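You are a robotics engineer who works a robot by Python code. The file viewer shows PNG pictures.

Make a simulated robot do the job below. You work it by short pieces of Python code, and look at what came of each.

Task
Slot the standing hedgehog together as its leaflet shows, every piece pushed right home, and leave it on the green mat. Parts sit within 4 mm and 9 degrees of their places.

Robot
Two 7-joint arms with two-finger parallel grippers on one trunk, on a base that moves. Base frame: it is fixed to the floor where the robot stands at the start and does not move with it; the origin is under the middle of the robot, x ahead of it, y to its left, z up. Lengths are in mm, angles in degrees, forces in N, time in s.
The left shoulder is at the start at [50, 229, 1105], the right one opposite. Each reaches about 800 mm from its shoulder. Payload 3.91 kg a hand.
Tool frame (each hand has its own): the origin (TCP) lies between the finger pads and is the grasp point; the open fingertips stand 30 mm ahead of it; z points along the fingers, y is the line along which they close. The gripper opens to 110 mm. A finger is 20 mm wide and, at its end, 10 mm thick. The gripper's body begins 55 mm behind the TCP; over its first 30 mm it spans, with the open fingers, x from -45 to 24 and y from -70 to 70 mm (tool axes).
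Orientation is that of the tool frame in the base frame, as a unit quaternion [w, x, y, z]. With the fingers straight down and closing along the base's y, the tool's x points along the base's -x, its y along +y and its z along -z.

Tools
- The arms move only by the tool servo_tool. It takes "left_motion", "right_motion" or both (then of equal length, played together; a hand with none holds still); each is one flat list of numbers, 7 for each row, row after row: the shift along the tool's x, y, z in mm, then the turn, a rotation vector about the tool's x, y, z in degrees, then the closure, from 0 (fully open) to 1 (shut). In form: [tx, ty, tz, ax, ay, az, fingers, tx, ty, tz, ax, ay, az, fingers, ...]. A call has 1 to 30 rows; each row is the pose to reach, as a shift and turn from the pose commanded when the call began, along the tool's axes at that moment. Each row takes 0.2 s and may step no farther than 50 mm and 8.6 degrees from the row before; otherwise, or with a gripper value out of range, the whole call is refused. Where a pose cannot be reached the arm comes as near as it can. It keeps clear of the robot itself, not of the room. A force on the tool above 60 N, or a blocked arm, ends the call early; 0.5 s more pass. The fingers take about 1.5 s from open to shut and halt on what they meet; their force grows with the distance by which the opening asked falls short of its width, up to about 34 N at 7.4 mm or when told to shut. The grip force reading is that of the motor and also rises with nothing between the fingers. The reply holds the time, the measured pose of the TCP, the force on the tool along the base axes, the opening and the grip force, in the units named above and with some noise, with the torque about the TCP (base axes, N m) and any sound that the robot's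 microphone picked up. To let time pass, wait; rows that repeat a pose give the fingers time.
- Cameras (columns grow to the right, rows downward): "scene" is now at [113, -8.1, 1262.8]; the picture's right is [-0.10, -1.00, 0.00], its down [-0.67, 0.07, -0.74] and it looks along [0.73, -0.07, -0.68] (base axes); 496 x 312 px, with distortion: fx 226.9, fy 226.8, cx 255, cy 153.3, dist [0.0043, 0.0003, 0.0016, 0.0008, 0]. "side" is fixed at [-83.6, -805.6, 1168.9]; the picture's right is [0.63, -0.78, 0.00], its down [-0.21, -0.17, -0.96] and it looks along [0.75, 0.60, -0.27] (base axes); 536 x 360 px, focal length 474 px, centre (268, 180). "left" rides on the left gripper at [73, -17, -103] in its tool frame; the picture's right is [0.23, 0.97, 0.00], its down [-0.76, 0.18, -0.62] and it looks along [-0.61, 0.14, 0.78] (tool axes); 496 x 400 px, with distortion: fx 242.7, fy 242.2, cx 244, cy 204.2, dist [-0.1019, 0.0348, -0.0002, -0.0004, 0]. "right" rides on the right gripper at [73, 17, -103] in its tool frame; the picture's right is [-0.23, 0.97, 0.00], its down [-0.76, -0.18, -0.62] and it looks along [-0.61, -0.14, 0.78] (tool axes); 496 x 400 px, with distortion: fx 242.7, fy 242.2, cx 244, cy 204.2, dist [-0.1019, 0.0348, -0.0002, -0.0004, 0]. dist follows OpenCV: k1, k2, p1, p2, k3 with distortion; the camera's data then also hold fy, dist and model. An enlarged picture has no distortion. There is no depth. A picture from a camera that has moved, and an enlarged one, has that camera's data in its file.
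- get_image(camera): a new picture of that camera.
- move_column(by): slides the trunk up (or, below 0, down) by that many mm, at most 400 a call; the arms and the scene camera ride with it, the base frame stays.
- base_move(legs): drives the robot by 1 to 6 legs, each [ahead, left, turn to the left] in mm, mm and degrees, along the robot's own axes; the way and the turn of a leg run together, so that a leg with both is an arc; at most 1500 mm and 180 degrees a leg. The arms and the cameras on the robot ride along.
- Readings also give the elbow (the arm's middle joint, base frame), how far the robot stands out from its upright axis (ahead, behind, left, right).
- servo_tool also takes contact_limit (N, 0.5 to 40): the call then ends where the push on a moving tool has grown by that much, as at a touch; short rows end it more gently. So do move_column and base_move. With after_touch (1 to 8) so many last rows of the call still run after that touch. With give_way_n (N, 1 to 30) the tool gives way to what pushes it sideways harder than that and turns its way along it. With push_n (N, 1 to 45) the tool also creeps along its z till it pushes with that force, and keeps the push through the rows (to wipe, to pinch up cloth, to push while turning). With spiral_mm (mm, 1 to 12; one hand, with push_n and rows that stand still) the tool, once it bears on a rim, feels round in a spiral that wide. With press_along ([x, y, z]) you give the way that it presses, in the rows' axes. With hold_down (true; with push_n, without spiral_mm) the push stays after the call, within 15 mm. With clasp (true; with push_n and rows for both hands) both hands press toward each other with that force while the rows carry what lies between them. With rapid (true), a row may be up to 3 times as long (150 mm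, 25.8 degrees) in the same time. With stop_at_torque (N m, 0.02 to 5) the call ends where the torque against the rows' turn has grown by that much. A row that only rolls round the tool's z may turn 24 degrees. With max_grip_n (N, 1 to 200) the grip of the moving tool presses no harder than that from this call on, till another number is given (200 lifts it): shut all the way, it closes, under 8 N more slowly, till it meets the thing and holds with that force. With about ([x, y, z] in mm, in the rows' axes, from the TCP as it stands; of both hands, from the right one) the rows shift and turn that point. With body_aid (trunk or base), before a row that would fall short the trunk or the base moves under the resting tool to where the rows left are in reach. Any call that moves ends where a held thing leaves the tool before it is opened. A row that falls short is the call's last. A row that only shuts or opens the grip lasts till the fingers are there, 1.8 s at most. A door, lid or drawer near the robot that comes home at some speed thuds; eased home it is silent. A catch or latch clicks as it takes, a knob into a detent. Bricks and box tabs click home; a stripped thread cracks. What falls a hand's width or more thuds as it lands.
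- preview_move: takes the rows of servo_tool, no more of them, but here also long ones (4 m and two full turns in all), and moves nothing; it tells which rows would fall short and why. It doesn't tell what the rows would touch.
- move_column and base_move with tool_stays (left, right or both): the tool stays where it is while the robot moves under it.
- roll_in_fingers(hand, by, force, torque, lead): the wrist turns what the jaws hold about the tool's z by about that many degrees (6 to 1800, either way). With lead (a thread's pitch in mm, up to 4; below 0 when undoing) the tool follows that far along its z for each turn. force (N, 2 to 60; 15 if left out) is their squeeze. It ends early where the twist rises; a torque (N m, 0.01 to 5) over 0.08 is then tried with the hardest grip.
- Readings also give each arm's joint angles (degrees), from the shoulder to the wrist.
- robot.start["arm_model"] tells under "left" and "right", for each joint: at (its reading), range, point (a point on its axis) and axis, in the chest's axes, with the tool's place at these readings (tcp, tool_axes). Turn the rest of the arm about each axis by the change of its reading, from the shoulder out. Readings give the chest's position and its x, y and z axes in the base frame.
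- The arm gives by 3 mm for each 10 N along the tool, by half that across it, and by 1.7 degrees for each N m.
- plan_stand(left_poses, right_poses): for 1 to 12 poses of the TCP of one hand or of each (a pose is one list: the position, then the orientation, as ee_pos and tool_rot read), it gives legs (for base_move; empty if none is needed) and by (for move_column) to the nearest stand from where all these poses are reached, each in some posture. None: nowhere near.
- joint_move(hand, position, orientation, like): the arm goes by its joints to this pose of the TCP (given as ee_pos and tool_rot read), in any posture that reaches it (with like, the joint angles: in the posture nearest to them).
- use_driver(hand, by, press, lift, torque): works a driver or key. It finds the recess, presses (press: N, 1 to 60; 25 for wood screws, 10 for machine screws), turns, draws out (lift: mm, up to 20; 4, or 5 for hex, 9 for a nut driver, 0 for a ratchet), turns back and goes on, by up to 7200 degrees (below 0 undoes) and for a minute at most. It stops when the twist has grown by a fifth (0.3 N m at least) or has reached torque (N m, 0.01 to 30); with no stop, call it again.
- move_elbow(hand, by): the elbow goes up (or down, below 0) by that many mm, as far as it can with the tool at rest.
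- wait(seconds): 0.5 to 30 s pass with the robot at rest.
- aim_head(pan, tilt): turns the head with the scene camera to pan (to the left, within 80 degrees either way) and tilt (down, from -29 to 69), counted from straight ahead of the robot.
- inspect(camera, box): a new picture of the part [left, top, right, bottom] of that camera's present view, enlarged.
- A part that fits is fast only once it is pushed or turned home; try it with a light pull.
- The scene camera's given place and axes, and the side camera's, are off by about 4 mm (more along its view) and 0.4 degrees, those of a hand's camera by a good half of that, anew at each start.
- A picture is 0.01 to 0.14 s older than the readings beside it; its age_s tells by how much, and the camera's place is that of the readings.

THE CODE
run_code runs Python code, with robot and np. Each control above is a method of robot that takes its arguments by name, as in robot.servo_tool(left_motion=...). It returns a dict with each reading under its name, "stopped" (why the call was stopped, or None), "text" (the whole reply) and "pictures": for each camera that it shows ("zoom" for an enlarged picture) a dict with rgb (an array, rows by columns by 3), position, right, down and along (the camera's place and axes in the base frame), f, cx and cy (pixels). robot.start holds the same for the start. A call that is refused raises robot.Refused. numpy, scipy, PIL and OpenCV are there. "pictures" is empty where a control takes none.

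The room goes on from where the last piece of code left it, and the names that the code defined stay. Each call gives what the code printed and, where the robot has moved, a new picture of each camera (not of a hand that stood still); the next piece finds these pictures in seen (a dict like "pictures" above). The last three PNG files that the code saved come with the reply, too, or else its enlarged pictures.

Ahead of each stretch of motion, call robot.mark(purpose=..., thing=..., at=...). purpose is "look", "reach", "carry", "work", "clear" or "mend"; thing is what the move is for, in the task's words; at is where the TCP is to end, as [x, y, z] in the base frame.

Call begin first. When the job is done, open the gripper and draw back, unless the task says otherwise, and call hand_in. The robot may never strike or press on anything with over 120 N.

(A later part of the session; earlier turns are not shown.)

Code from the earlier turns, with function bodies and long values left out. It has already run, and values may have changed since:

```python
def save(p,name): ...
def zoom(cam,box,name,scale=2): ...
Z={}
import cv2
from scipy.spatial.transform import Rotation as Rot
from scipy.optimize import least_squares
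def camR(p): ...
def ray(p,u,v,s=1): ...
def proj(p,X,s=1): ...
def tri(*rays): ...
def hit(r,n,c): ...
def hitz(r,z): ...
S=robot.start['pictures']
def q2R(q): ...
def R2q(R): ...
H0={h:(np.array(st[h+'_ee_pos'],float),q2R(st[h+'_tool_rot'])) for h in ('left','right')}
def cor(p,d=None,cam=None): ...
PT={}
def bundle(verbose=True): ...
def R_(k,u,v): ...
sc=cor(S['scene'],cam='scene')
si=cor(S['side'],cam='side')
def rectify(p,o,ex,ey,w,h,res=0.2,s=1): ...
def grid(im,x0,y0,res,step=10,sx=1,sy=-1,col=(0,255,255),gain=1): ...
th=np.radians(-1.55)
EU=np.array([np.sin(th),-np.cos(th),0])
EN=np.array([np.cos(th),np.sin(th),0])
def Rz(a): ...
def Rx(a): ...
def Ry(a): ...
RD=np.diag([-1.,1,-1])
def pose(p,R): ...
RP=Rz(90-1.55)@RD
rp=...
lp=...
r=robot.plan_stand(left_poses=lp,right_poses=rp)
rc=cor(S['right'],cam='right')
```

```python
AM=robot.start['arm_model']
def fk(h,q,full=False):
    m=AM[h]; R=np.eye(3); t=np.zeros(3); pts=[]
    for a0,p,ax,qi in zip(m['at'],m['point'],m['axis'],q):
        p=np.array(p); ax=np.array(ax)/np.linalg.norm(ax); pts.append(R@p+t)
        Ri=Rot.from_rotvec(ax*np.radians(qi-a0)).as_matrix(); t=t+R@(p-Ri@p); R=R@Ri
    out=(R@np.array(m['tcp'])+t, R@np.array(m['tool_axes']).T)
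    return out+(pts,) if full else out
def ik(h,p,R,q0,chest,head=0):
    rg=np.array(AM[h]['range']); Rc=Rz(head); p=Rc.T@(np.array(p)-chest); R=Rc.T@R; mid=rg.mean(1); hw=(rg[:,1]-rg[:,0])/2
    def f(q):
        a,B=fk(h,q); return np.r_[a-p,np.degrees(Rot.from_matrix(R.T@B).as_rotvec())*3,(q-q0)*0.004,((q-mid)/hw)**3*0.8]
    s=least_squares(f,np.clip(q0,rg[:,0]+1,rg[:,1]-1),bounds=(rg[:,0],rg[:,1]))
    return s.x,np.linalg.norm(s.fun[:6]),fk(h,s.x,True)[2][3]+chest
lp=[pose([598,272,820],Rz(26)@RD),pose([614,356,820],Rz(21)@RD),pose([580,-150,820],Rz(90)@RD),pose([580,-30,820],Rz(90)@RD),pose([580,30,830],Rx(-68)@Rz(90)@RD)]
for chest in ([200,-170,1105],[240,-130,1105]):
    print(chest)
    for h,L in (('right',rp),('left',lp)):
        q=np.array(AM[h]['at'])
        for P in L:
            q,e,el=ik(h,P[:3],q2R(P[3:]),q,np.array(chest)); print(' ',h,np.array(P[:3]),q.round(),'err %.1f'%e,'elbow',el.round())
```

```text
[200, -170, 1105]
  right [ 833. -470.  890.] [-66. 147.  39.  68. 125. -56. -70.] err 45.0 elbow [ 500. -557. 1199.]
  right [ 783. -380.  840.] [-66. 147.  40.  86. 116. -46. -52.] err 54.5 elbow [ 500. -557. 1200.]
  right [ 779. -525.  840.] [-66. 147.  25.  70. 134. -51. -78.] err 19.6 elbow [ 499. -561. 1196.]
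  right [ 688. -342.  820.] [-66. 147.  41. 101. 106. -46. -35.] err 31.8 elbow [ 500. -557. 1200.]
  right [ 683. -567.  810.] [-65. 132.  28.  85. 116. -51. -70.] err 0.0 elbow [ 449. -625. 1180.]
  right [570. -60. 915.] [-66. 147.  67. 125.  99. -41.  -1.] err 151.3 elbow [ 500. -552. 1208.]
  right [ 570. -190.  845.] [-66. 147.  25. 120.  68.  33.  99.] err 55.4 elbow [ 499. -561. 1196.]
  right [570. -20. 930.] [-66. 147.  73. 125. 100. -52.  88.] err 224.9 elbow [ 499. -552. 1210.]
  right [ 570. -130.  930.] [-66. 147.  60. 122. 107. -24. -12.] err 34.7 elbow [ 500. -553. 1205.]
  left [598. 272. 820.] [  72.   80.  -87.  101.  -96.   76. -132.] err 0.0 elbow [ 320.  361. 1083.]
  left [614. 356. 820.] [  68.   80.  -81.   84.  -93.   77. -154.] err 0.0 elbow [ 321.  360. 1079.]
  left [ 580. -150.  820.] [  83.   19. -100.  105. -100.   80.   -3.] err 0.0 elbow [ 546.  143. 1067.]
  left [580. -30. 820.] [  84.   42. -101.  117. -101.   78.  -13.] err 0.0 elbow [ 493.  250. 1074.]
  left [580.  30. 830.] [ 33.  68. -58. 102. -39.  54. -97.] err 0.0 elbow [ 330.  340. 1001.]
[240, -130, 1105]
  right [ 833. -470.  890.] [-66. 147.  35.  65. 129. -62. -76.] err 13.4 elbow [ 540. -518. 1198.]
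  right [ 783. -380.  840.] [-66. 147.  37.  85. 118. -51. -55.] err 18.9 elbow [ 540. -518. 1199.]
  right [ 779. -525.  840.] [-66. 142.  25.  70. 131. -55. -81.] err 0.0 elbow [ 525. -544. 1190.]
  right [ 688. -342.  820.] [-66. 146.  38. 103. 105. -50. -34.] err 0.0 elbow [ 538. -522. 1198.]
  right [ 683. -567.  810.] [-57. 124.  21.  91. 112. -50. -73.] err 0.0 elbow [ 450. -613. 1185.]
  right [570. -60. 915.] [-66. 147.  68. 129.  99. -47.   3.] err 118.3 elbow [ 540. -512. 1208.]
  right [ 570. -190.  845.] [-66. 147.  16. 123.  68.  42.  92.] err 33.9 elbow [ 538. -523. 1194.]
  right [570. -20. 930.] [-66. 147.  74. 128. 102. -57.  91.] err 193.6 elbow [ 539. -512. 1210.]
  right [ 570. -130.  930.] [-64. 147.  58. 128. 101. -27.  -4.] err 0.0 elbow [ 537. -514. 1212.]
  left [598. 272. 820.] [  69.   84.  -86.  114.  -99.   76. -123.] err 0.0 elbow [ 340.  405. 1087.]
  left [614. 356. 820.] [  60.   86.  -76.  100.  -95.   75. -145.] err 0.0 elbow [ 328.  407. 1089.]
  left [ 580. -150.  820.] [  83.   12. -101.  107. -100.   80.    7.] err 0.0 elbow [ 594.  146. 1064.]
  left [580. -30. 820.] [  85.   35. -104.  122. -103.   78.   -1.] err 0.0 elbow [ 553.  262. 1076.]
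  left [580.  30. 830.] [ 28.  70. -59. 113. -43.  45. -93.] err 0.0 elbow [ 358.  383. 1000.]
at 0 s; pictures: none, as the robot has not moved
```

```python
for chest in ([200,-150,1105],[240,-130,1105],[240,-130,1180]):
  for q0 in ([70,70,-80,90,-95,78,0],[70,70,-80,90,85,-78,0]):
    print(chest,q0)
    q=np.array(q0,float)
    for P in rp+[pose([580,-100,930],Rx(15)@RD),pose([580,-160,890],Rx(58)@RD)]:
        q,e,el=ik('right',P[:3],q2R(P[3:]),np.array(q0,float),np.array(chest)); print(' ',np.array(P[:3]),q.round(),'err %.1f'%e,'elbow',el.round())
```

```text
[200, -150, 1105] [70, 70, -80, 90, -95, 78, 0]
  [ 833. -470.  890.] [ 88.  27. -93.  38. -88.  87. 102.] err 0.0 elbow [ 535. -503. 1096.]
  [ 783. -380.  840.] [ 84.  32. -94.  64. -92.  81. 124.] err 0.0 elbow [ 523. -524. 1075.]
  [ 779. -525.  840.] [ 82.  44. -91.  58. -91.  82. 106.] err 0.0 elbow [ 486. -578. 1073.]
  [ 688. -342.  820.] [ 79.  41. -92.  93. -99.  81. 144.] err 0.0 elbow [ 493. -566. 1058.]
  [ 683. -567.  810.] [ 73.  64. -85.  83. -96.  79. 111.] err 0.0 elbow [ 400. -648. 1061.]
  [570. -60. 915.] [ 122.   -9. -122.   92.  -53.   57.  172.] err 0.0 elbow [ 512. -312. 1259.]
  [ 570. -190.  845.] [  10.   31.  -28.  109.  -78.   61. -160.] err 0.0 elbow [ 316. -531.  842.]
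  [570. -20. 930.] [ 90. -23. -90.  63. -92. 114. -95.] err 1.4 elbow [ 528. -239. 1104.]
  [ 570. -130.  930.] [  98.   34. -103.  118.  -82.   42.  172.] err 0.0 elbow [ 517. -535. 1138.]
  [ 580. -100.  930.] [ 93.  17. -91. 105. -87.  74. -92.] err 0.0 elbow [ 552. -449. 1119.]
  [ 580. -160.  890.] [  51.   45.  -66.  117.  -86.   46. -126.] err 0.0 elbow [ 436. -584.  963.]
[200, -150, 1105] [70, 70, -80, 90, 85, -78, 0]
  [ 833. -470.  890.] [ 86.  27. -86.  38.  86. -89. -78.] err 0.0 elbow [ 534. -503. 1087.]
  [ 783. -380.  840.] [ 82.  32. -89.  64.  85. -84. -56.] err 0.0 elbow [ 522. -525. 1065.]
  [ 779. -525.  840.] [ 80.  44. -86.  58.  85. -84. -74.] err 0.0 elbow [ 485. -578. 1064.]
  [ 688. -342.  820.] [ 79.  41. -92.  93.  81. -81. -36.] err 0.0 elbow [ 493. -566. 1058.]
  [ 683. -567.  810.] [ 71.  63. -83.  83.  83. -80. -69.] err 0.0 elbow [ 399. -647. 1057.]
  [570. -60. 915.] [ 96.   0. -96.  92.  95. -84.   3.] err 0.0 elbow [ 559. -359. 1133.]
  [ 570. -190.  845.] [ 16.  39. -38. 109. 110. -52.  17.] err 0.0 elbow [ 335. -563.  869.]
  [570. -20. 930.] [  90.  -23.  -90.   63.   88. -114.   85.] err 1.5 elbow [ 528. -239. 1104.]
  [ 570. -130.  930.] [ 73.  34. -76. 118.  85. -64.  -7.] err 0.0 elbow [ 509. -534. 1031.]
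  [ 580. -100.  930.] [ 90.  17. -89. 105.  91. -76.  89.] err 0.0 elbow [ 553. -449. 1107.]
  [ 580. -160.  890.] [ 48.  44. -63. 117.  93. -48.  54.] err 0.0 elbow [ 432. -581.  955.]
[240, -130, 1105] [70, 70, -80, 90, -95, 78, 0]
  [ 833. -470.  890.] [ 89.  40. -94.  57. -88.  86. 109.] err 0.0 elbow [ 542. -541. 1101.]
  [ 783. -380.  840.] [ 83.  41. -93.  78. -93.  81. 129.] err 0.0 elbow [ 536. -546. 1076.]
  [ 779. -525.  840.] [ 81.  53. -90.  70. -93.  82. 109.] err 0.0 elbow [ 490. -595. 1075.]
  [ 688. -342.  820.] [  76.   48.  -90.  103. -101.   82.  147.] err 0.0 elbow [ 505. -577. 1053.]
  [ 683. -567.  810.] [ 69.  71. -82.  91. -97.  78. 111.] err 0.0 elbow [ 400. -647. 1065.]
  [570. -60. 915.] [ 133.  -11. -127.  103.  -44.   47.  172.] err 0.0 elbow [ 519. -282. 1301.]
  [ 570. -190.  845.] [   1.   34.  -22.  116.  -78.   62. -160.] err 0.0 elbow [ 313. -526.  844.]
  [570. -20. 930.] [ 104.  -20. -103.   76.  -71.  101.  -87.] err 0.0 elbow [ 567. -233. 1169.]
  [ 570. -130.  930.] [ 135.   17. -143.  128.   -6.    8.  112.] err 0.0 elbow [ 514. -437. 1306.]
  [ 580. -100.  930.] [ 93.  21. -92. 116. -89.  73. -85.] err 0.0 elbow [ 587. -450. 1121.]
  [ 580. -160.  890.] [  49.   52.  -68.  126.  -88.   42. -124.] err 0.0 elbow [ 450. -592.  975.]
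[240, -130, 1105] [70, 70, -80, 90, 85, -78, 0]
  [ 833. -470.  890.] [ 87.  40. -89.  57.  88. -88. -71.] err 0.0 elbow [ 541. -541. 1091.]
  [ 783. -380.  840.] [ 81.  41. -90.  78.  85. -83. -51.] err 0.0 elbow [ 535. -546. 1068.]
  [ 779. -525.  840.] [ 79.  53. -86.  70.  85. -83. -71.] err 0.0 elbow [ 489. -595. 1067.]
  [ 688. -342.  820.] [ 78.  48. -92. 103.  80. -81. -32.] err 0.0 elbow [ 507. -577. 1058.]
  [ 683. -567.  810.] [ 67.  71. -80.  91.  83. -78. -69.] err 0.0 elbow [ 400. -647. 1063.]
  [570. -60. 915.] [ 97.   3. -96. 103.  95. -83.  11.] err 0.0 elbow [ 599. -357. 1141.]
  [ 570. -190.  845.] [  8.  45. -35. 116. 112. -50.  15.] err 0.0 elbow [ 339. -569.  881.]
  [570. -20. 930.] [ 103.  -20. -103.   76.  108. -102.   93.] err 0.0 elbow [ 568. -234. 1166.]
  [ 570. -130.  930.] [ 72.  39. -76. 128.  83. -63.  -2.] err 0.0 elbow [ 533. -539. 1032.]
  [ 580. -100.  930.] [ 91.  21. -89. 116.  90. -76.  95.] err 0.0 elbow [ 587. -450. 1110.]
  [ 580. -160.  890.] [ 46.  51. -64. 126.  91. -44.  56.] err 0.0 elbow [ 446. -589.  966.]
[240, -130, 1180] [70, 70, -80, 90, -95, 78, 0]
  [ 833. -470.  890.] [ 80.  38. -91.  53. -92.  80. 108.] err 0.0 elbow [ 544. -532. 1134.]
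  [ 783. -380.  840.] [  73.   38.  -89.   72. -100.   76.  127.] err 0.0 elbow [ 535. -534. 1104.]
  [ 779. -525.  840.] [ 71.  50. -87.  64. -96.  75. 107.] err 0.0 elbow [ 495. -582. 1111.]
  [ 688. -342.  820.] [  62.   45.  -84.   97. -111.   79.  145.] err 0.0 elbow [ 497. -565. 1074.]
  [ 683. -567.  810.] [  58.   67.  -80.   84. -101.   69.  110.] err 0.0 elbow [ 411. -636. 1109.]
  [570. -60. 915.] [ 127.  -20. -136.  102.  -44.   35.  172.] err 0.0 elbow [ 526. -239. 1343.]
  [ 570. -190.  845.] [  73.   46. -129.  104. -148.  -35.  -72.] err 0.0 elbow [ 502. -572. 1102.]
  [570. -20. 930.] [  91.  -21. -105.   74.  -83.  100.  -86.] err 0.0 elbow [ 573. -231. 1178.]
  [ 570. -130.  930.] [  35.   29.  -52.  125. -117.   81.  163.] err 0.0 elbow [ 461. -497.  960.]
  [ 580. -100.  930.] [  83.   20.  -96.  114. -101.   70.  -85.] err 0.0 elbow [ 585. -448. 1142.]
  [ 580. -160.  890.] [  40.   50.  -70.  118.  -89.   38. -136.] err 0.0 elbow [ 434. -583. 1020.]
[240, -130, 1180] [70, 70, -80, 90, 85, -78, 0]
  [ 833. -470.  890.] [ 77.  38. -85.  53.  83. -82. -73.] err 0.0 elbow [ 542. -532. 1124.]
  [ 783. -380.  840.] [ 71.  38. -87.  73.  78. -78. -53.] err 0.0 elbow [ 534. -534. 1099.]
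  [ 779. -525.  840.] [ 69.  49. -82.  64.  81. -76. -73.] err 0.0 elbow [ 493. -581. 1103.]
  [ 688. -342.  820.] [ 66.  45. -89.  97.  71. -76. -34.] err 0.0 elbow [ 503. -566. 1087.]
  [ 683. -567.  810.] [ 57.  67. -79.  84.  79. -70. -70.] err 0.0 elbow [ 410. -636. 1107.]
  [570. -60. 915.] [ 85.   3. -99. 102.  83. -82.  11.] err 0.0 elbow [ 599. -356. 1149.]
  [ 570. -190.  845.] [  4.  38. -34. 104. 112. -54.   2.] err 0.0 elbow [ 322. -540.  929.]
  [570. -20. 930.] [  90.  -21. -104.   74.   95. -101.   95.] err 0.0 elbow [ 573. -232. 1173.]
  [ 570. -130.  930.] [ 60.  39. -78. 125.  72. -60.  -7.] err 0.0 elbow [ 511. -538. 1055.]
  [ 580. -100.  930.] [ 77.  21. -90. 114.  76. -76.  94.] err 0.0 elbow [ 580. -450. 1113.]
  [ 580. -160.  890.] [ 36.  48. -65. 118.  89. -41.  44.] err 0.0 elbow [ 426. -579. 1008.]
at 0 s; pictures: none, as the robot has not moved
```

```python
from scipy.spatial.transform import Slerp
LAST={'r':robot.start}; LOG=[]
def upd(r,show=True):
    LAST['r']=r; LOG.append({k:v for k,v in r.items() if k!='pictures'})
    for h in ('left','right'):
        if h in r['pictures'] and h+'_ee_pos' in r:
            p=r['pictures'][h]; Rh=q2R(r[h+'_tool_rot']); MOUNT[h].append((Rh.T@(p['position']-np.array(r[h+'_ee_pos'])),Rh.T@camR(p)))
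    if show: rep(r)
    return r
MOUNT={h:[(H0[h][1].T@(S[h]['position']-H0[h][0]),H0[h][1].T@camR(S[h]))] for h in H0}
def rep(r,hands=('left','right')):
    print('t',r.get('time_s'),'stopped',r.get('stopped'))
    for h in hands:
        print(' ',h,r[h+'_ee_pos'],r[h+'_tool_rot'],'F',r[h+'_contact_force'],'T',r[h+'_torque'],'open',r[h+'_opening'],r[h+'_gripper_force'],'q',np.round(r[h+'_joint angles']))
    known=('time_s','left_','right_','trunk','robot x','stands','chest','head')
    for l in r['text'].split('\n'):
        if not l.startswith(known) or 'mean' in l: print('  >',l)
def cur(h):
    r=LAST['r']; return np.array(r[h+'_ee_pos'],float),q2R(r[h+'_tool_rot'])
def clo(mm): return float(np.clip(1-mm/110.,0,1))
GRIP={'left':0.,'right':0.}
def dense(p0,R0,wps,blend=40):
    """polyline with rounded corners; wps = [(p,R),...]"""
    P=[np.array(p0,float)]+[np.array(w[0],float) for w in wps]; Rs=[R0]+[w[1] for w in wps]
    sl=Slerp(np.arange(len(P)),Rot.from_matrix(np.array(Rs)))
    L=[max(np.linalg.norm(P[i+1]-P[i]),5.8*np.degrees(Rot.from_matrix(Rs[i].T@Rs[i+1]).magnitude()),1e-3) for i in range(len(P)-1)]
    S_=np.r_[0,np.cumsum(L)]
    def lin(s):
        t=np.interp(s,S_,np.arange(len(P))); return np.array([np.interp(s,S_,[p[k] for p in P]) for k in range(3)]),t
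    bl=[blend]*len(P) if np.isscalar(blend) else [0]+list(blend)+[0]
    def at(s):
        for i in range(1,len(P)-1):
            b=min(bl[i],L[i-1]/2,L[i]/2)
            if abs(s-S_[i])<b:
                w=(s-S_[i]+b)/(2*b); (a,ta),(m,tm),(c,tc)=lin(S_[i]-b),lin(S_[i]),lin(S_[i]+b)
                return (1-w)**2*a+2*w*(1-w)*m+w*w*c, sl((1-w)**2*ta+2*w*(1-w)*tm+w*w*tc).as_matrix()
        p,t=lin(s); return p,sl(min(t,len(P)-1)).as_matrix()
    return at,S_[-1]
def prof(n,ramp=0.3):
    t=(np.arange(n)+.5)/n; v=np.minimum(1,np.minimum(t,1-t)/ramp); v=v*v*(3-2*v)*0.9+0.1; return np.cumsum(v)/v.sum()
def nrows(Ltot,step=42):
    n=2
    while np.max(np.diff(np.r_[0,prof(n)]))*Ltot>step: n+=1
    return n
def rows(h,wps,g=None,n=None,step=42,blend=40,start=None,gspan=(0,0.7)):
    p0,R0=start or cur(h); at,Lt=dense(p0,R0,wps,blend); n=n or nrows(Lt,step); out=[]; g0=GRIP[h]; g=g0 if g is None else g
    for i,s in enumerate(prof(n)):
        p,R=at(s*Lt); w=np.clip(((i+1)/n-gspan[0])/(gspan[1]-gspan[0]),0,1)
        out.append(list(R0.T@(p-p0))+list(np.degrees(Rot.from_matrix(R0.T@R).as_rotvec()))+[g0+(g-g0)*w])
    return np.array(out)
def servo(left=None,right=None,show=True,**kw):
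    a={}
    for h,m in (('left',left),('right',right)):
        if m is not None: a[h+'_motion']=[float(x) for x in np.ravel(m)]
    r=robot.servo_tool(**a,**kw)
    for h,m in (('left',left),('right',right)):
        if m is not None: GRIP[h]=float(np.array(m).reshape(-1,7)[-1,6])
    return upd(r,show)
def prev(left=None,right=None):
    a={h+'_motion':[float(x) for x in np.ravel(m)] for h,m in (('left',left),('right',right)) if m is not None}
    print(robot.preview_move(**a)['text'])
robot.mark(purpose='reach',thing='hedgehog body',at=[490,-345,1015])
r=upd(robot.joint_move(hand='right',position=[490,-345,1015],orientation=R2q(RP),like=[85,55,-88,95,85,-82,-50]))
robot.mark(purpose='reach',thing='leg tube',at=[368,372,950])
m=rows('left',[([368,372,950],Rz(26)@RD)],g=clo(66)); prev(left=m); print(len(m))
r=servo(left=m); print(r['stands out'],r['left_elbow'],r['right_elbow'])
```

```text
t 3.8 stopped None
  left [502.6, 13.3, 1083.3] [0.0, 0.0, 1.0, 0.001] F [0.7, 0.0, 0.0] T [-0.01, 0.01, -0.02] open 109.9 0.0 q [ 108.    9.  -86.   68.  -76.  102. -119.]
  right [490.5, -345.5, 1014.7] [0.001, -0.698, 0.716, 0.001] F [0.1, -0.3, 0.2] T [-0.03, 0.0, -0.02] open 110.1 0.1 q [ 103.   58.  -90.   88.   97. -100.  -58.]
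every row is in reach
14
t 7.1 stopped None
  left [367.9, 371.8, 949.3] [0.002, -0.224, 0.975, -0.002] F [-0.5, 0.1, 0.6] T [-0.02, 0.01, -0.02] open 66.2 0.0 q [  96.   82.  -90.  118.  -86.   95. -118.]
  right [490.3, -345.3, 1014.8] [0.002, -0.698, 0.716, 0.0] F [-0.7, 0.7, 0.8] T [0.02, 0.01, 0.0] open 110.1 0.0 q [ 103.   58.  -90.   88.   97. -101.  -57.]
  > left joints allow a turn about the tool's z of: [50.0, -290.0]
[560.0, 295.0, 594.0, 541.0] [114.2, 535.3, 1114.2] [227.7, -481.3, 1145.1]
at 7 s; pictures: scene, right, left, side
```

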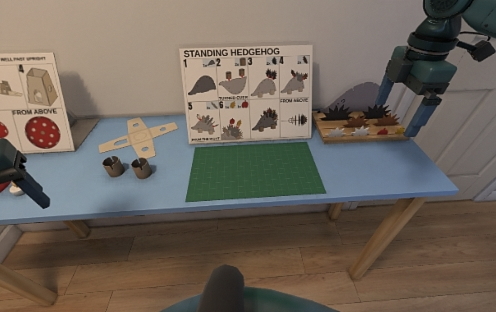

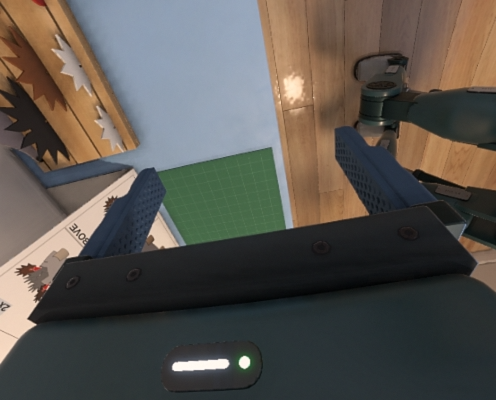

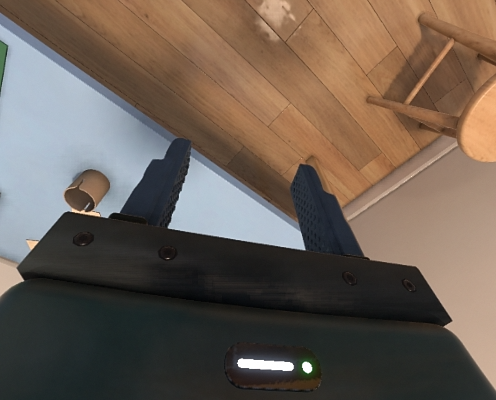

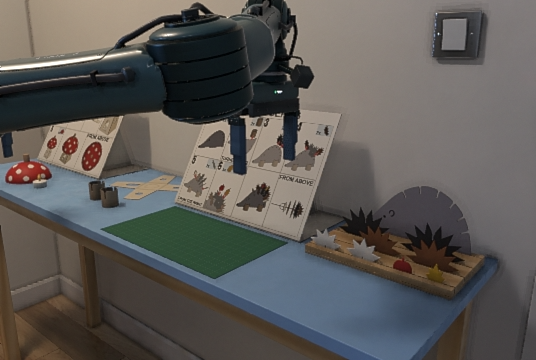

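```python
def zm(key,cam,box,name=None,scale=2):
    name=name or key+'.png'
    Z[key]=zoom(cam,box,name,scale); Z[key]['cam']=cam; Z[key]['H']={h:cur(h) for h in ('left','right')}; return Z[key]
zm('r3','right',[320,20,496,260],'a.png')
zm('r4','right',[0,0,170,190],'b.png')
zm('c4','scene',[175,42,320,146],'c.png')
rc=cor(seen['right'],cam='right')
for uv in [(355,68),(362,100),(405,108),(430,135),(495,150),(495,90),(495,200)]:
    o,d=ray(rc,*uv); print(uv,'at y=-90',hit((o,d),[0,1,0],[0,-90,0]),'z0',hitz((o,d),0))
for h in MOUNT: print(h,[m[0] for m in MOUNT[h]])
```

```text
(355, 68) at y=-90 [ -16.78  -90.   -225.03] z0 [  65.1  -144.74    0.  ]
(362, 100) at y=-90 [126.96 -90.   237.48] z0 [33.91 -1.87  0.  ]
(405, 108) at y=-90 [ 51.48 -90.   383.61] z0 [-168.22   80.71    0.  ]
(430, 135) at y=-90 [ 87.08 -90.   571.05] z0 [-314.99  251.33    0.  ]
(495, 150) at y=-90 [ 23.68 -90.   684.13] z0 [-683.9   425.68    0.  ]
(495, 90) at y=-90 [-191.09  -90.    401.12] z0 [-562.31   92.87    0.  ]
(495, 200) at y=-90 [126.63 -90.   819.73] z0 [-823.99  809.51    0.  ]
left [array([  73.7 ,  -15.49, -102.53])]
right [array([  71.84,   18.06, -104.  ])]
at 7 s; pictures: a.png, b.png, c.png
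```

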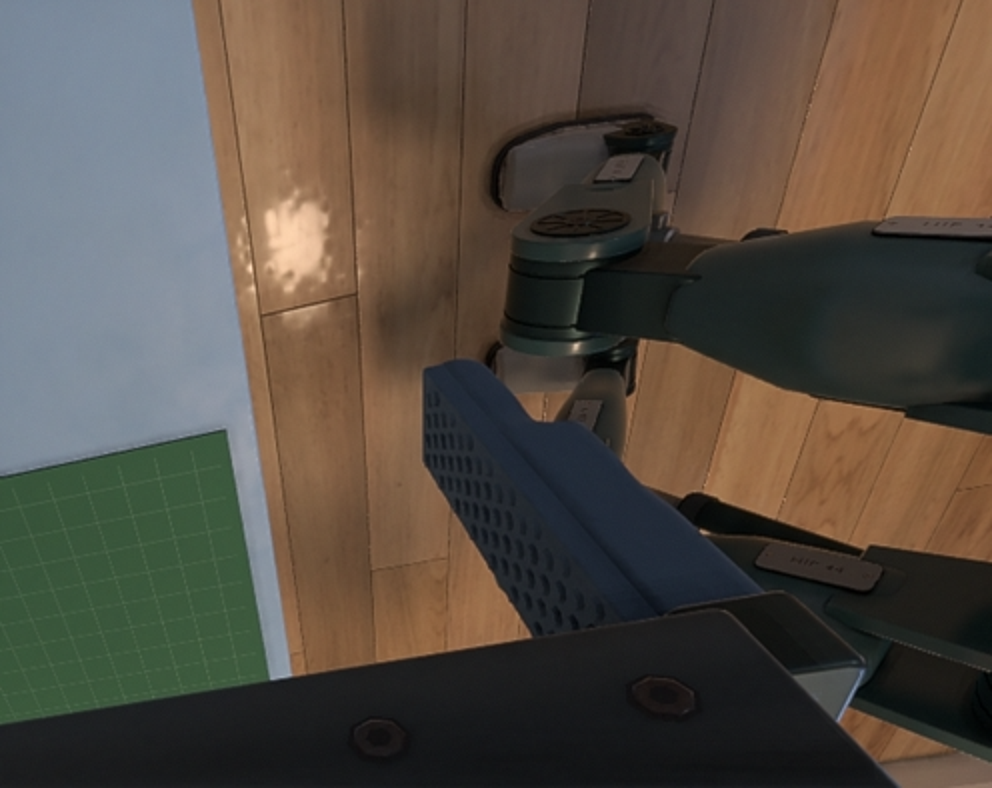

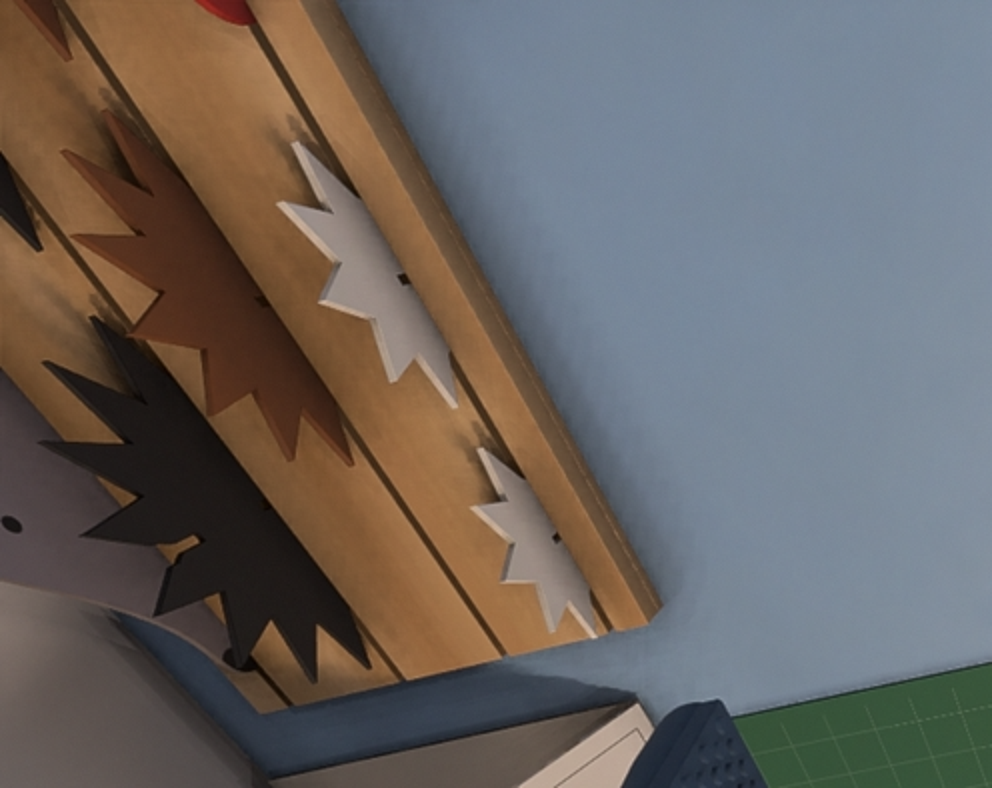

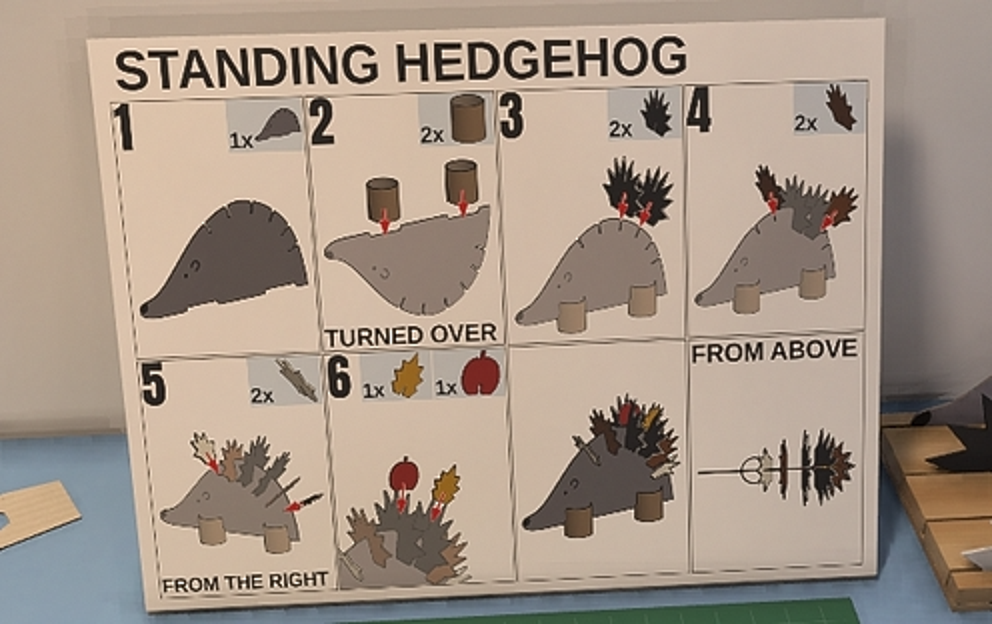

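```python
print(r['pictures'].keys(), seen.keys())
def addmount(h,p):
    pp,Rh=cur(h); MOUNT[h].append((Rh.T@(p['position']-pp),Rh.T@camR(p)))
for h in ('left','right'): addmount(h,seen[h])
zm('g5','side',[215,60,325,180],'a.png')
robot.mark(purpose='reach',thing='leg tube and hedgehog body',at=[608,272,950])
r=upd(robot.base_move(legs=[[240,-100,0]])); print(r['robot x, y, heading'],r['chest position'],r['chest axes'])
r=upd(robot.aim_head(pan=-14,tilt=52),False)
for h in MOUNT: print(h,[m[0] for m in MOUNT[h]])
```

```text
dict_keys([]) dict_keys(['scene', 'right', 'left', 'side'])
t 9.2 stopped None
  left [609.9, 271.8, 949.8] [-0.001, -0.223, 0.975, -0.001] F [0.5, 0.3, -1.3] T [0.03, 0.01, 0.0] open 66.2 0.0 q [  96.   81.  -90.  117.  -86.   95. -118.]
  right [730.3, -446.7, 1016.6] [0.001, -0.697, 0.717, -0.001] F [0.1, 0.6, -0.2] T [-0.01, 0.05, 0.02] open 110.1 0.0 q [ 103.   58.  -90.   88.   97. -101.  -57.]
[241.8, -96.5, -0.1] [241.0, -99.7, 1105.4] [[1.0, -0.0014, -0.0003], [0.0014, 1.0, 0.0002], [0.0003, -0.0002, 1.0]]
left [array([  73.7 ,  -15.49, -102.53]), array([  72.9 ,  -16.22, -102.64])]
right [array([  71.84,   18.06, -104.  ]), array([  72.28,   17.67, -104.26])]
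at 10 s; pictures: scene, right, left, side, a.png
```

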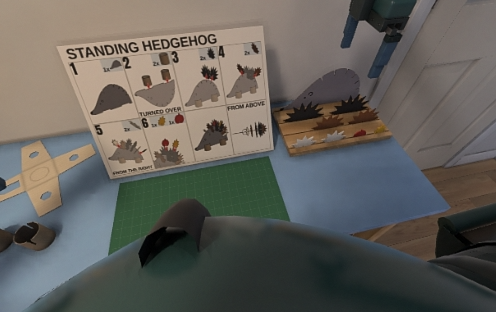

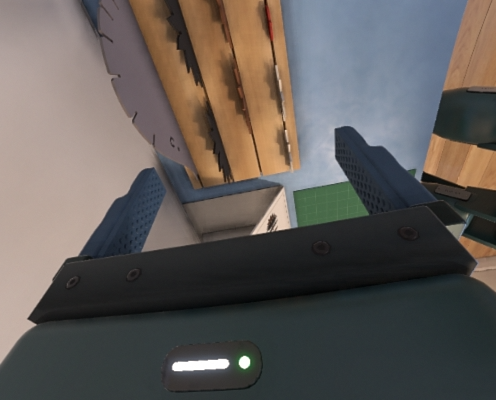

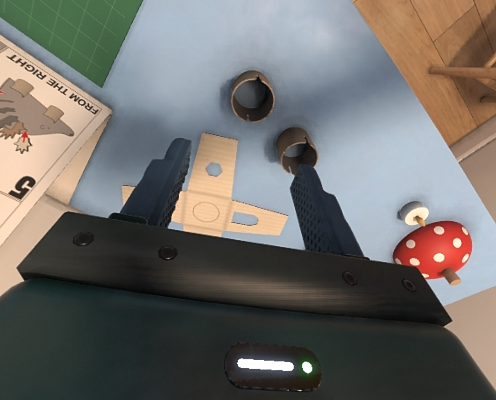

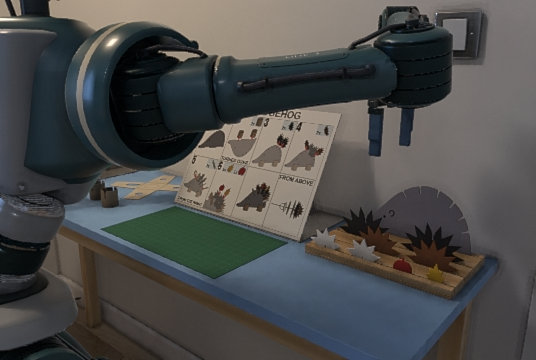

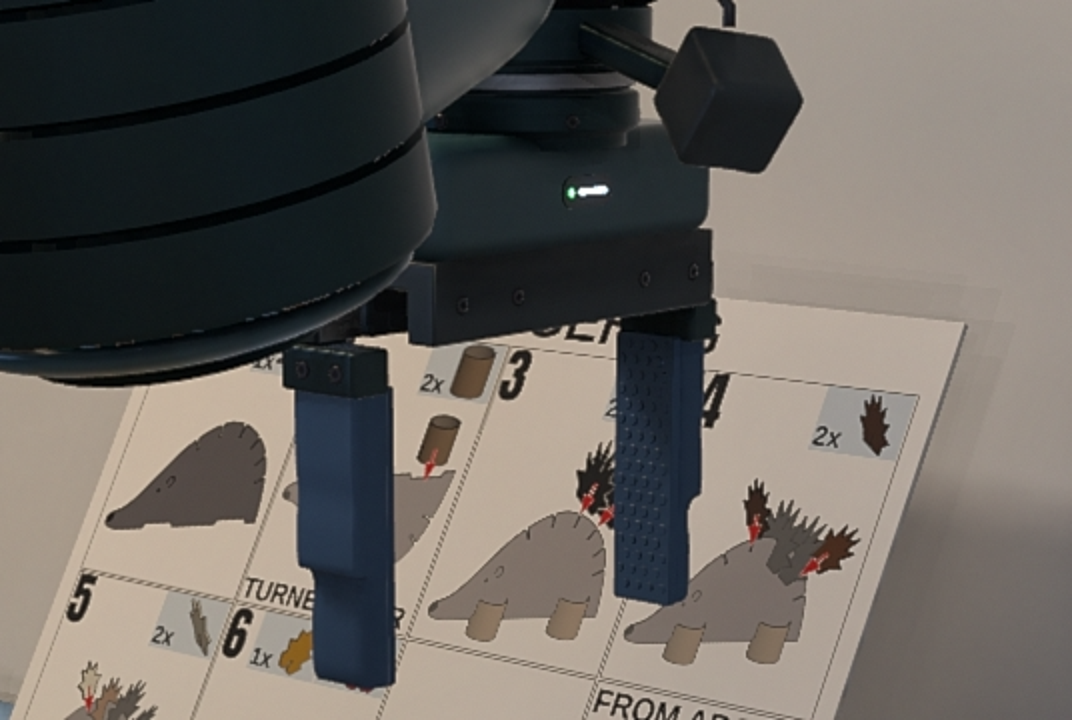

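```python
for h in ('left','right'): addmount(h,seen[h])
zm('l4','left',[220,60,330,185],'a.png')
zm('l5','left',[60,0,260,160],'b.png')
zm('r5','right',[90,0,310,205],'c.png')
for h in MOUNT: print(h,[m[0] for m in MOUNT[h]])
```

```text
left [array([  73.7 ,  -15.49, -102.53]), array([  72.9 ,  -16.22, -102.64]), array([  72.32,  -17.89, -103.  ])]
right [array([  71.84,   18.06, -104.  ]), array([  72.28,   17.67, -104.26]), array([  71.7 ,   16.59, -101.65])]
at 10 s; pictures: a.png, b.png, c.png
```

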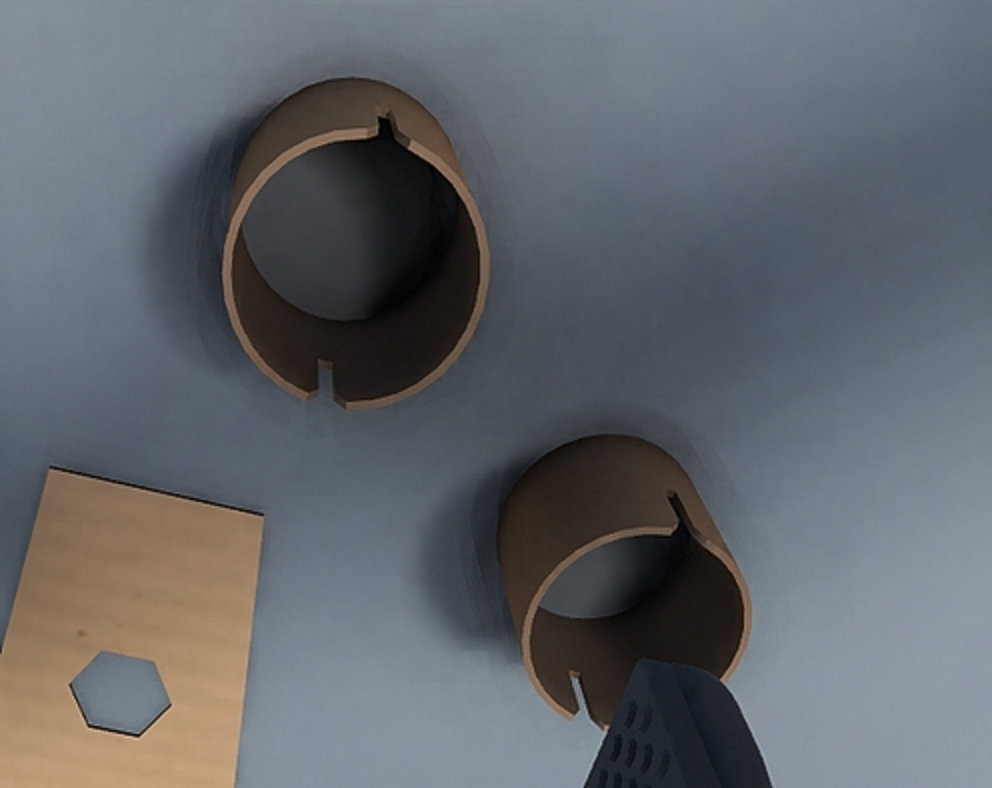

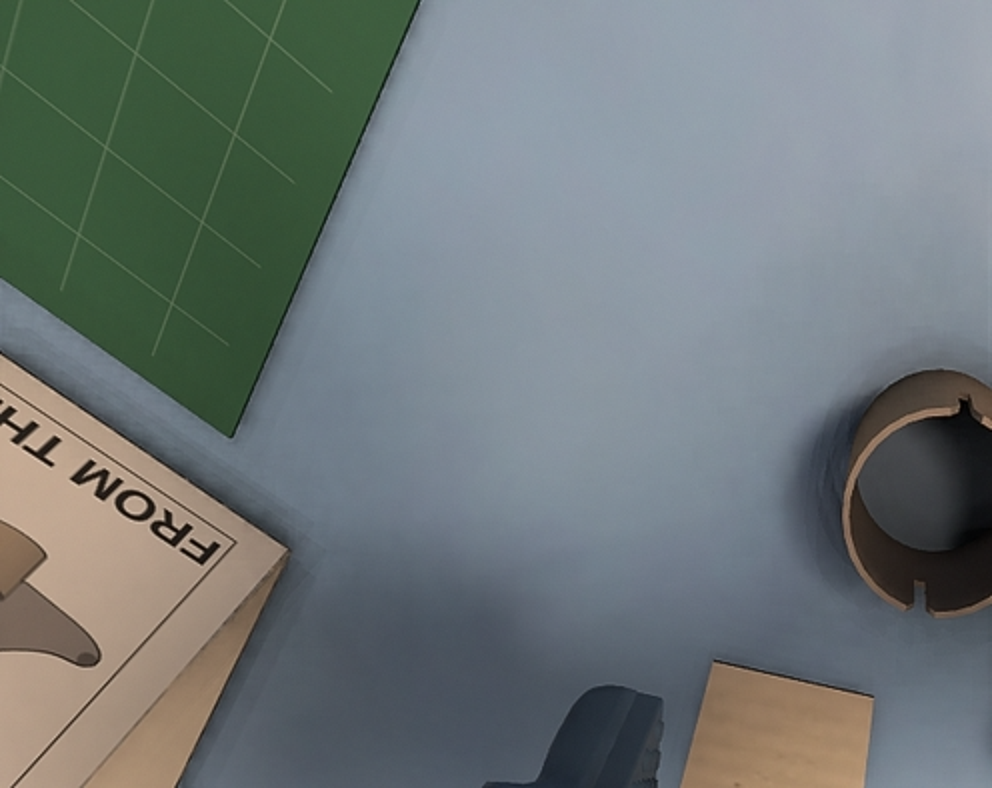

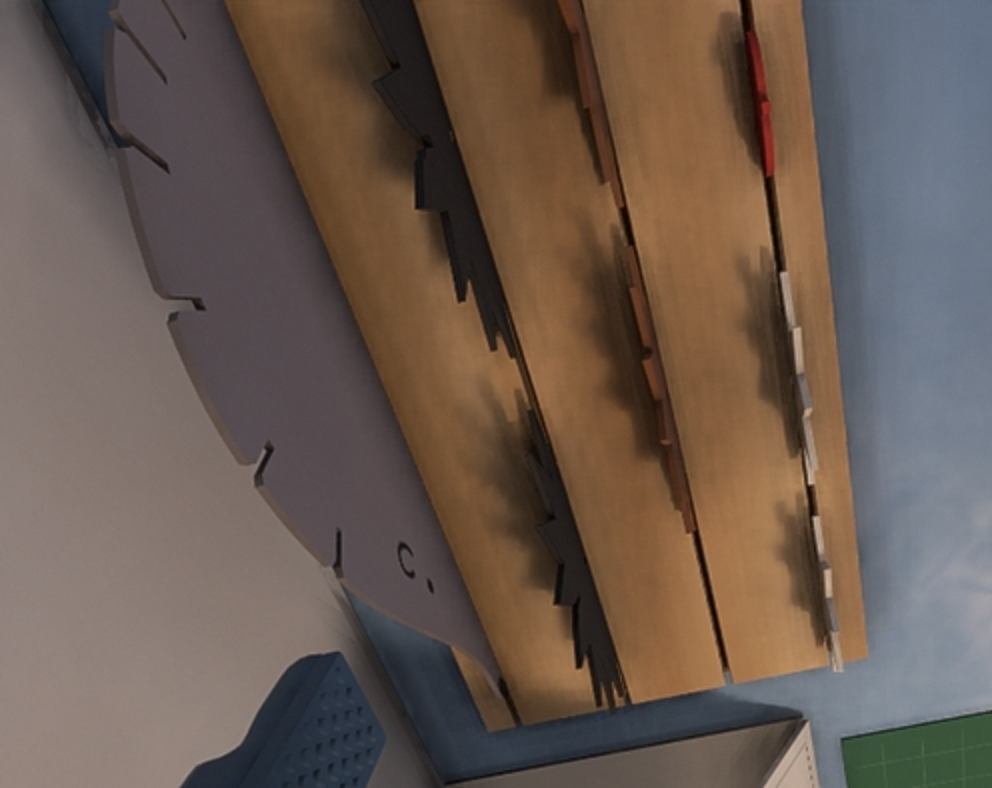

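```python
zm('c5','scene',[278,62,378,125],'a.png')
zm('c6','scene',[285,98,395,158],'b.png')
zm('c7','scene',[330,0,440,85],'c.png')
```

```text
at 10 s; pictures: a.png, b.png, c.png
```

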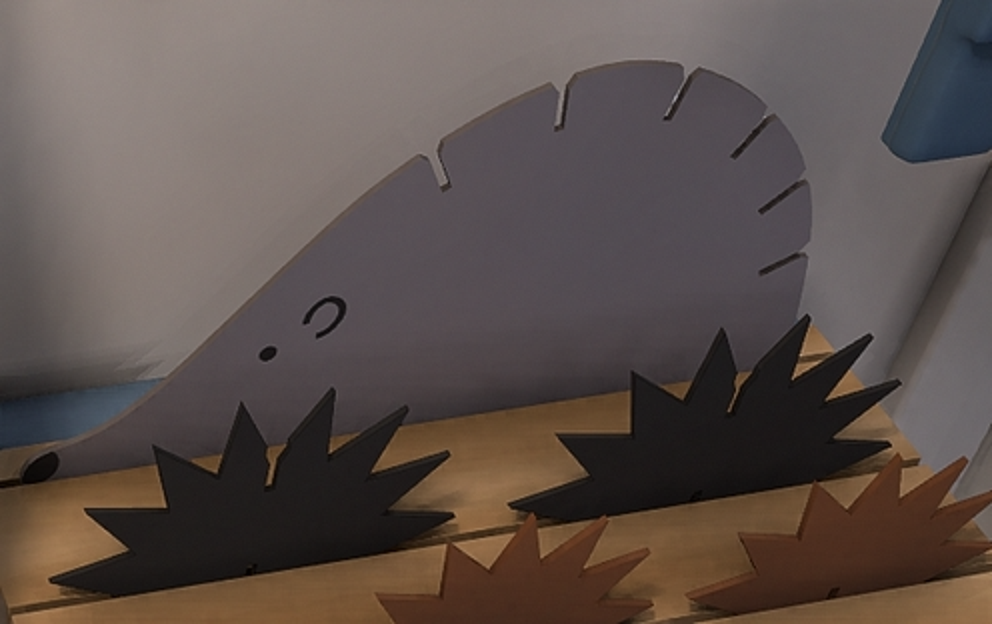

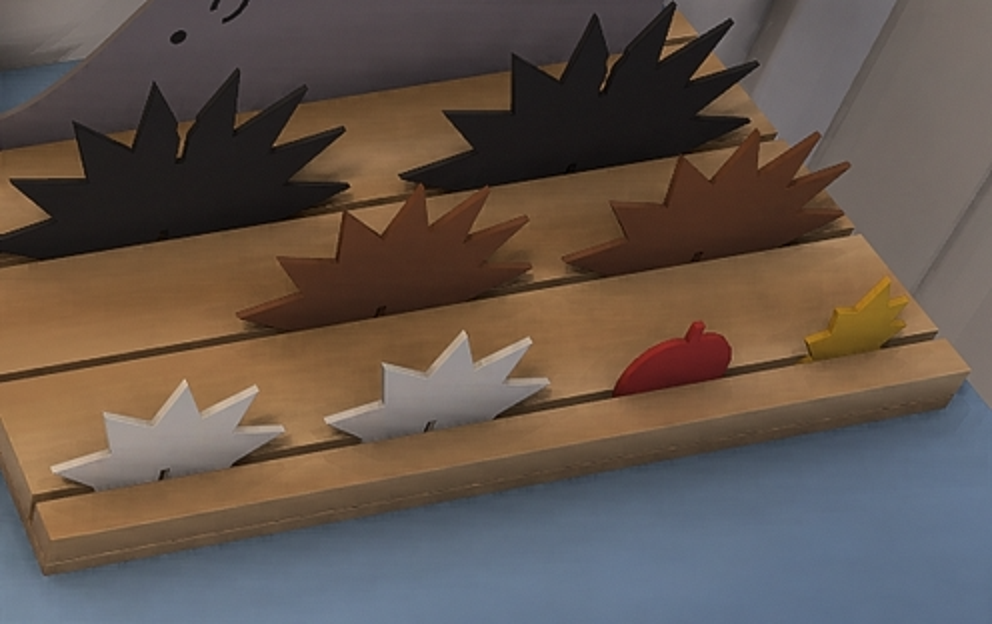

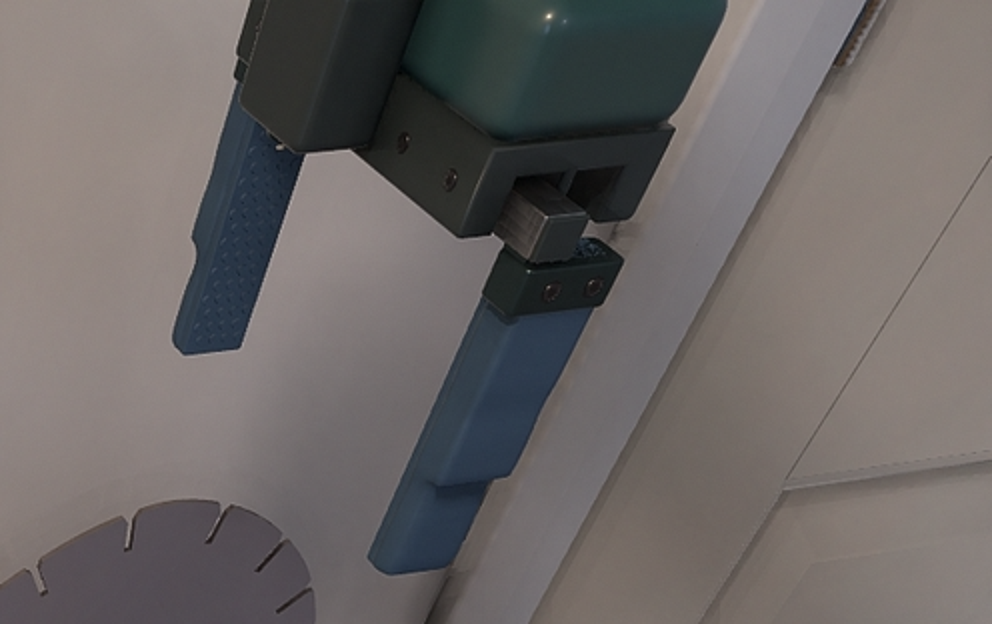

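```python
for L in LOG:
    print(L['time_s'],L['left_ee_pos'],L['left_tool_rot'],L['right_ee_pos'],L['right_tool_rot'],L['chest position'],L['robot x, y, heading'],L['head pan, tilt'])
for k in ('l4','l5','r5','c5','c6','c7'): print(k,Z[k]['position'],np.round(Z[k]['along']*1e4),Z[k]['age_s'])
for k in ('left','right','scene'): print(k,seen[k]['position'],np.round(seen[k]['along']*1e4))
r=robot.get_image(camera='right'); print(r['text'],r.keys(), r['pictures']['right']['position'])
print(LAST['r']['text'])
```

```text
3.8 [502.6, 13.3, 1083.3] [0.0, 0.0, 1.0, 0.001] [490.5, -345.5, 1014.7] [0.001, -0.698, 0.716, 0.001] [0.4, -1.1, 1106.3] [-1.3, -0.8, 0.2] [-5.5, 42.7]
7.1 [367.9, 371.8, 949.3] [0.002, -0.224, 0.975, -0.002] [490.3, -345.3, 1014.8] [0.002, -0.698, 0.716, 0.0] [-0.2, -0.7, 1105.4] [-1.3, -0.8, 0.2] [-5.5, 42.7]
9.2 [609.9, 271.8, 949.8] [-0.001, -0.223, 0.975, -0.001] [730.3, -446.7, 1016.6] [0.001, -0.697, 0.717, -0.001] [241.0, -99.7, 1105.4] [241.8, -96.5, -0.1] [-5.5, 42.7]
10.3 [610.2, 271.7, 949.9] [-0.001, -0.223, 0.975, -0.001] [730.6, -446.9, 1016.8] [0.001, -0.697, 0.717, -0.001] [241.3, -99.8, 1105.5] [245.2, -99.9, -0.2] [-13.9, 52.1]
l4 [ 553.   224.4 1053.1] [ 4844.  3900. -7832.] 0.039
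l5 [ 553.   224.4 1053.1] [ 4844.  3900. -7832.] 0.039
r5 [ 711.7 -518.1 1118.4] [ 1607.  6038. -7808.] 0.037
c5 [ 344.1 -119.  1249.9] [ 5961. -1488. -7890.] 0.044
c6 [ 344.1 -119.  1249.9] [ 5961. -1488. -7890.] 0.044
c7 [ 344.1 -119.  1249.9] [ 5961. -1488. -7890.] 0.044
left [ 553.   224.4 1053.1] [ 4844.  3900. -7832.]
right [ 711.7 -518.1 1118.4] [ 1607.  6038. -7808.]
scene [ 344.1 -119.  1249.9] [ 5961. -1488. -7890.]
taken dict_keys(['stopped', 'text', 'taken', 'pictures']) [ 711.7 -518.1 1118.4]
time_s: 10.3
left_ee_pos: [610.2, 271.7, 949.9]
left_tool_rot: [-0.001, -0.223, 0.975, -0.001]
left_contact_force: [-0.1, 0.3, 0.3]
left_torque: [0.0, -0.02, -0.03]
left_opening: 66.2
left_gripper_force: 0.2
left_joint angles: [96.2, 81.4, -89.9, 117.4, -86.2, 95.1, -118.0]
left_elbow: [356.3, 430.6, 1113.3]
right_ee_pos: [730.6, -446.9, 1016.8]
right_tool_rot: [0.001, -0.697, 0.717, -0.001]
right_contact_force: [-0.5, 1.1, 0.5]
right_torque: [0.0, 0.0, -0.01]
right_opening: 110.1
right_gripper_force: 0.1
right_joint angles: [103.1, 57.8, -90.4, 88.4, 96.7, -100.7, -57.3]
right_elbow: [469.9, -583.8, 1146.0]
trunk travel left (down, up): [-325.0, 178.0]
robot x, y, heading: [245.2, -99.9, -0.2]
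stands out: [560.0, 295.0, 594.0, 541.0]
chest position: [241.3, -99.8, 1105.5]
chest axes: [[1.0, -0.0014, 0.0], [0.0014, 1.0, 0.0], [0.0, 0.0, 1.0]]
head pan, tilt: [-13.9, 52.1]
at 10 s; pictures: none, as the robot has not moved
```

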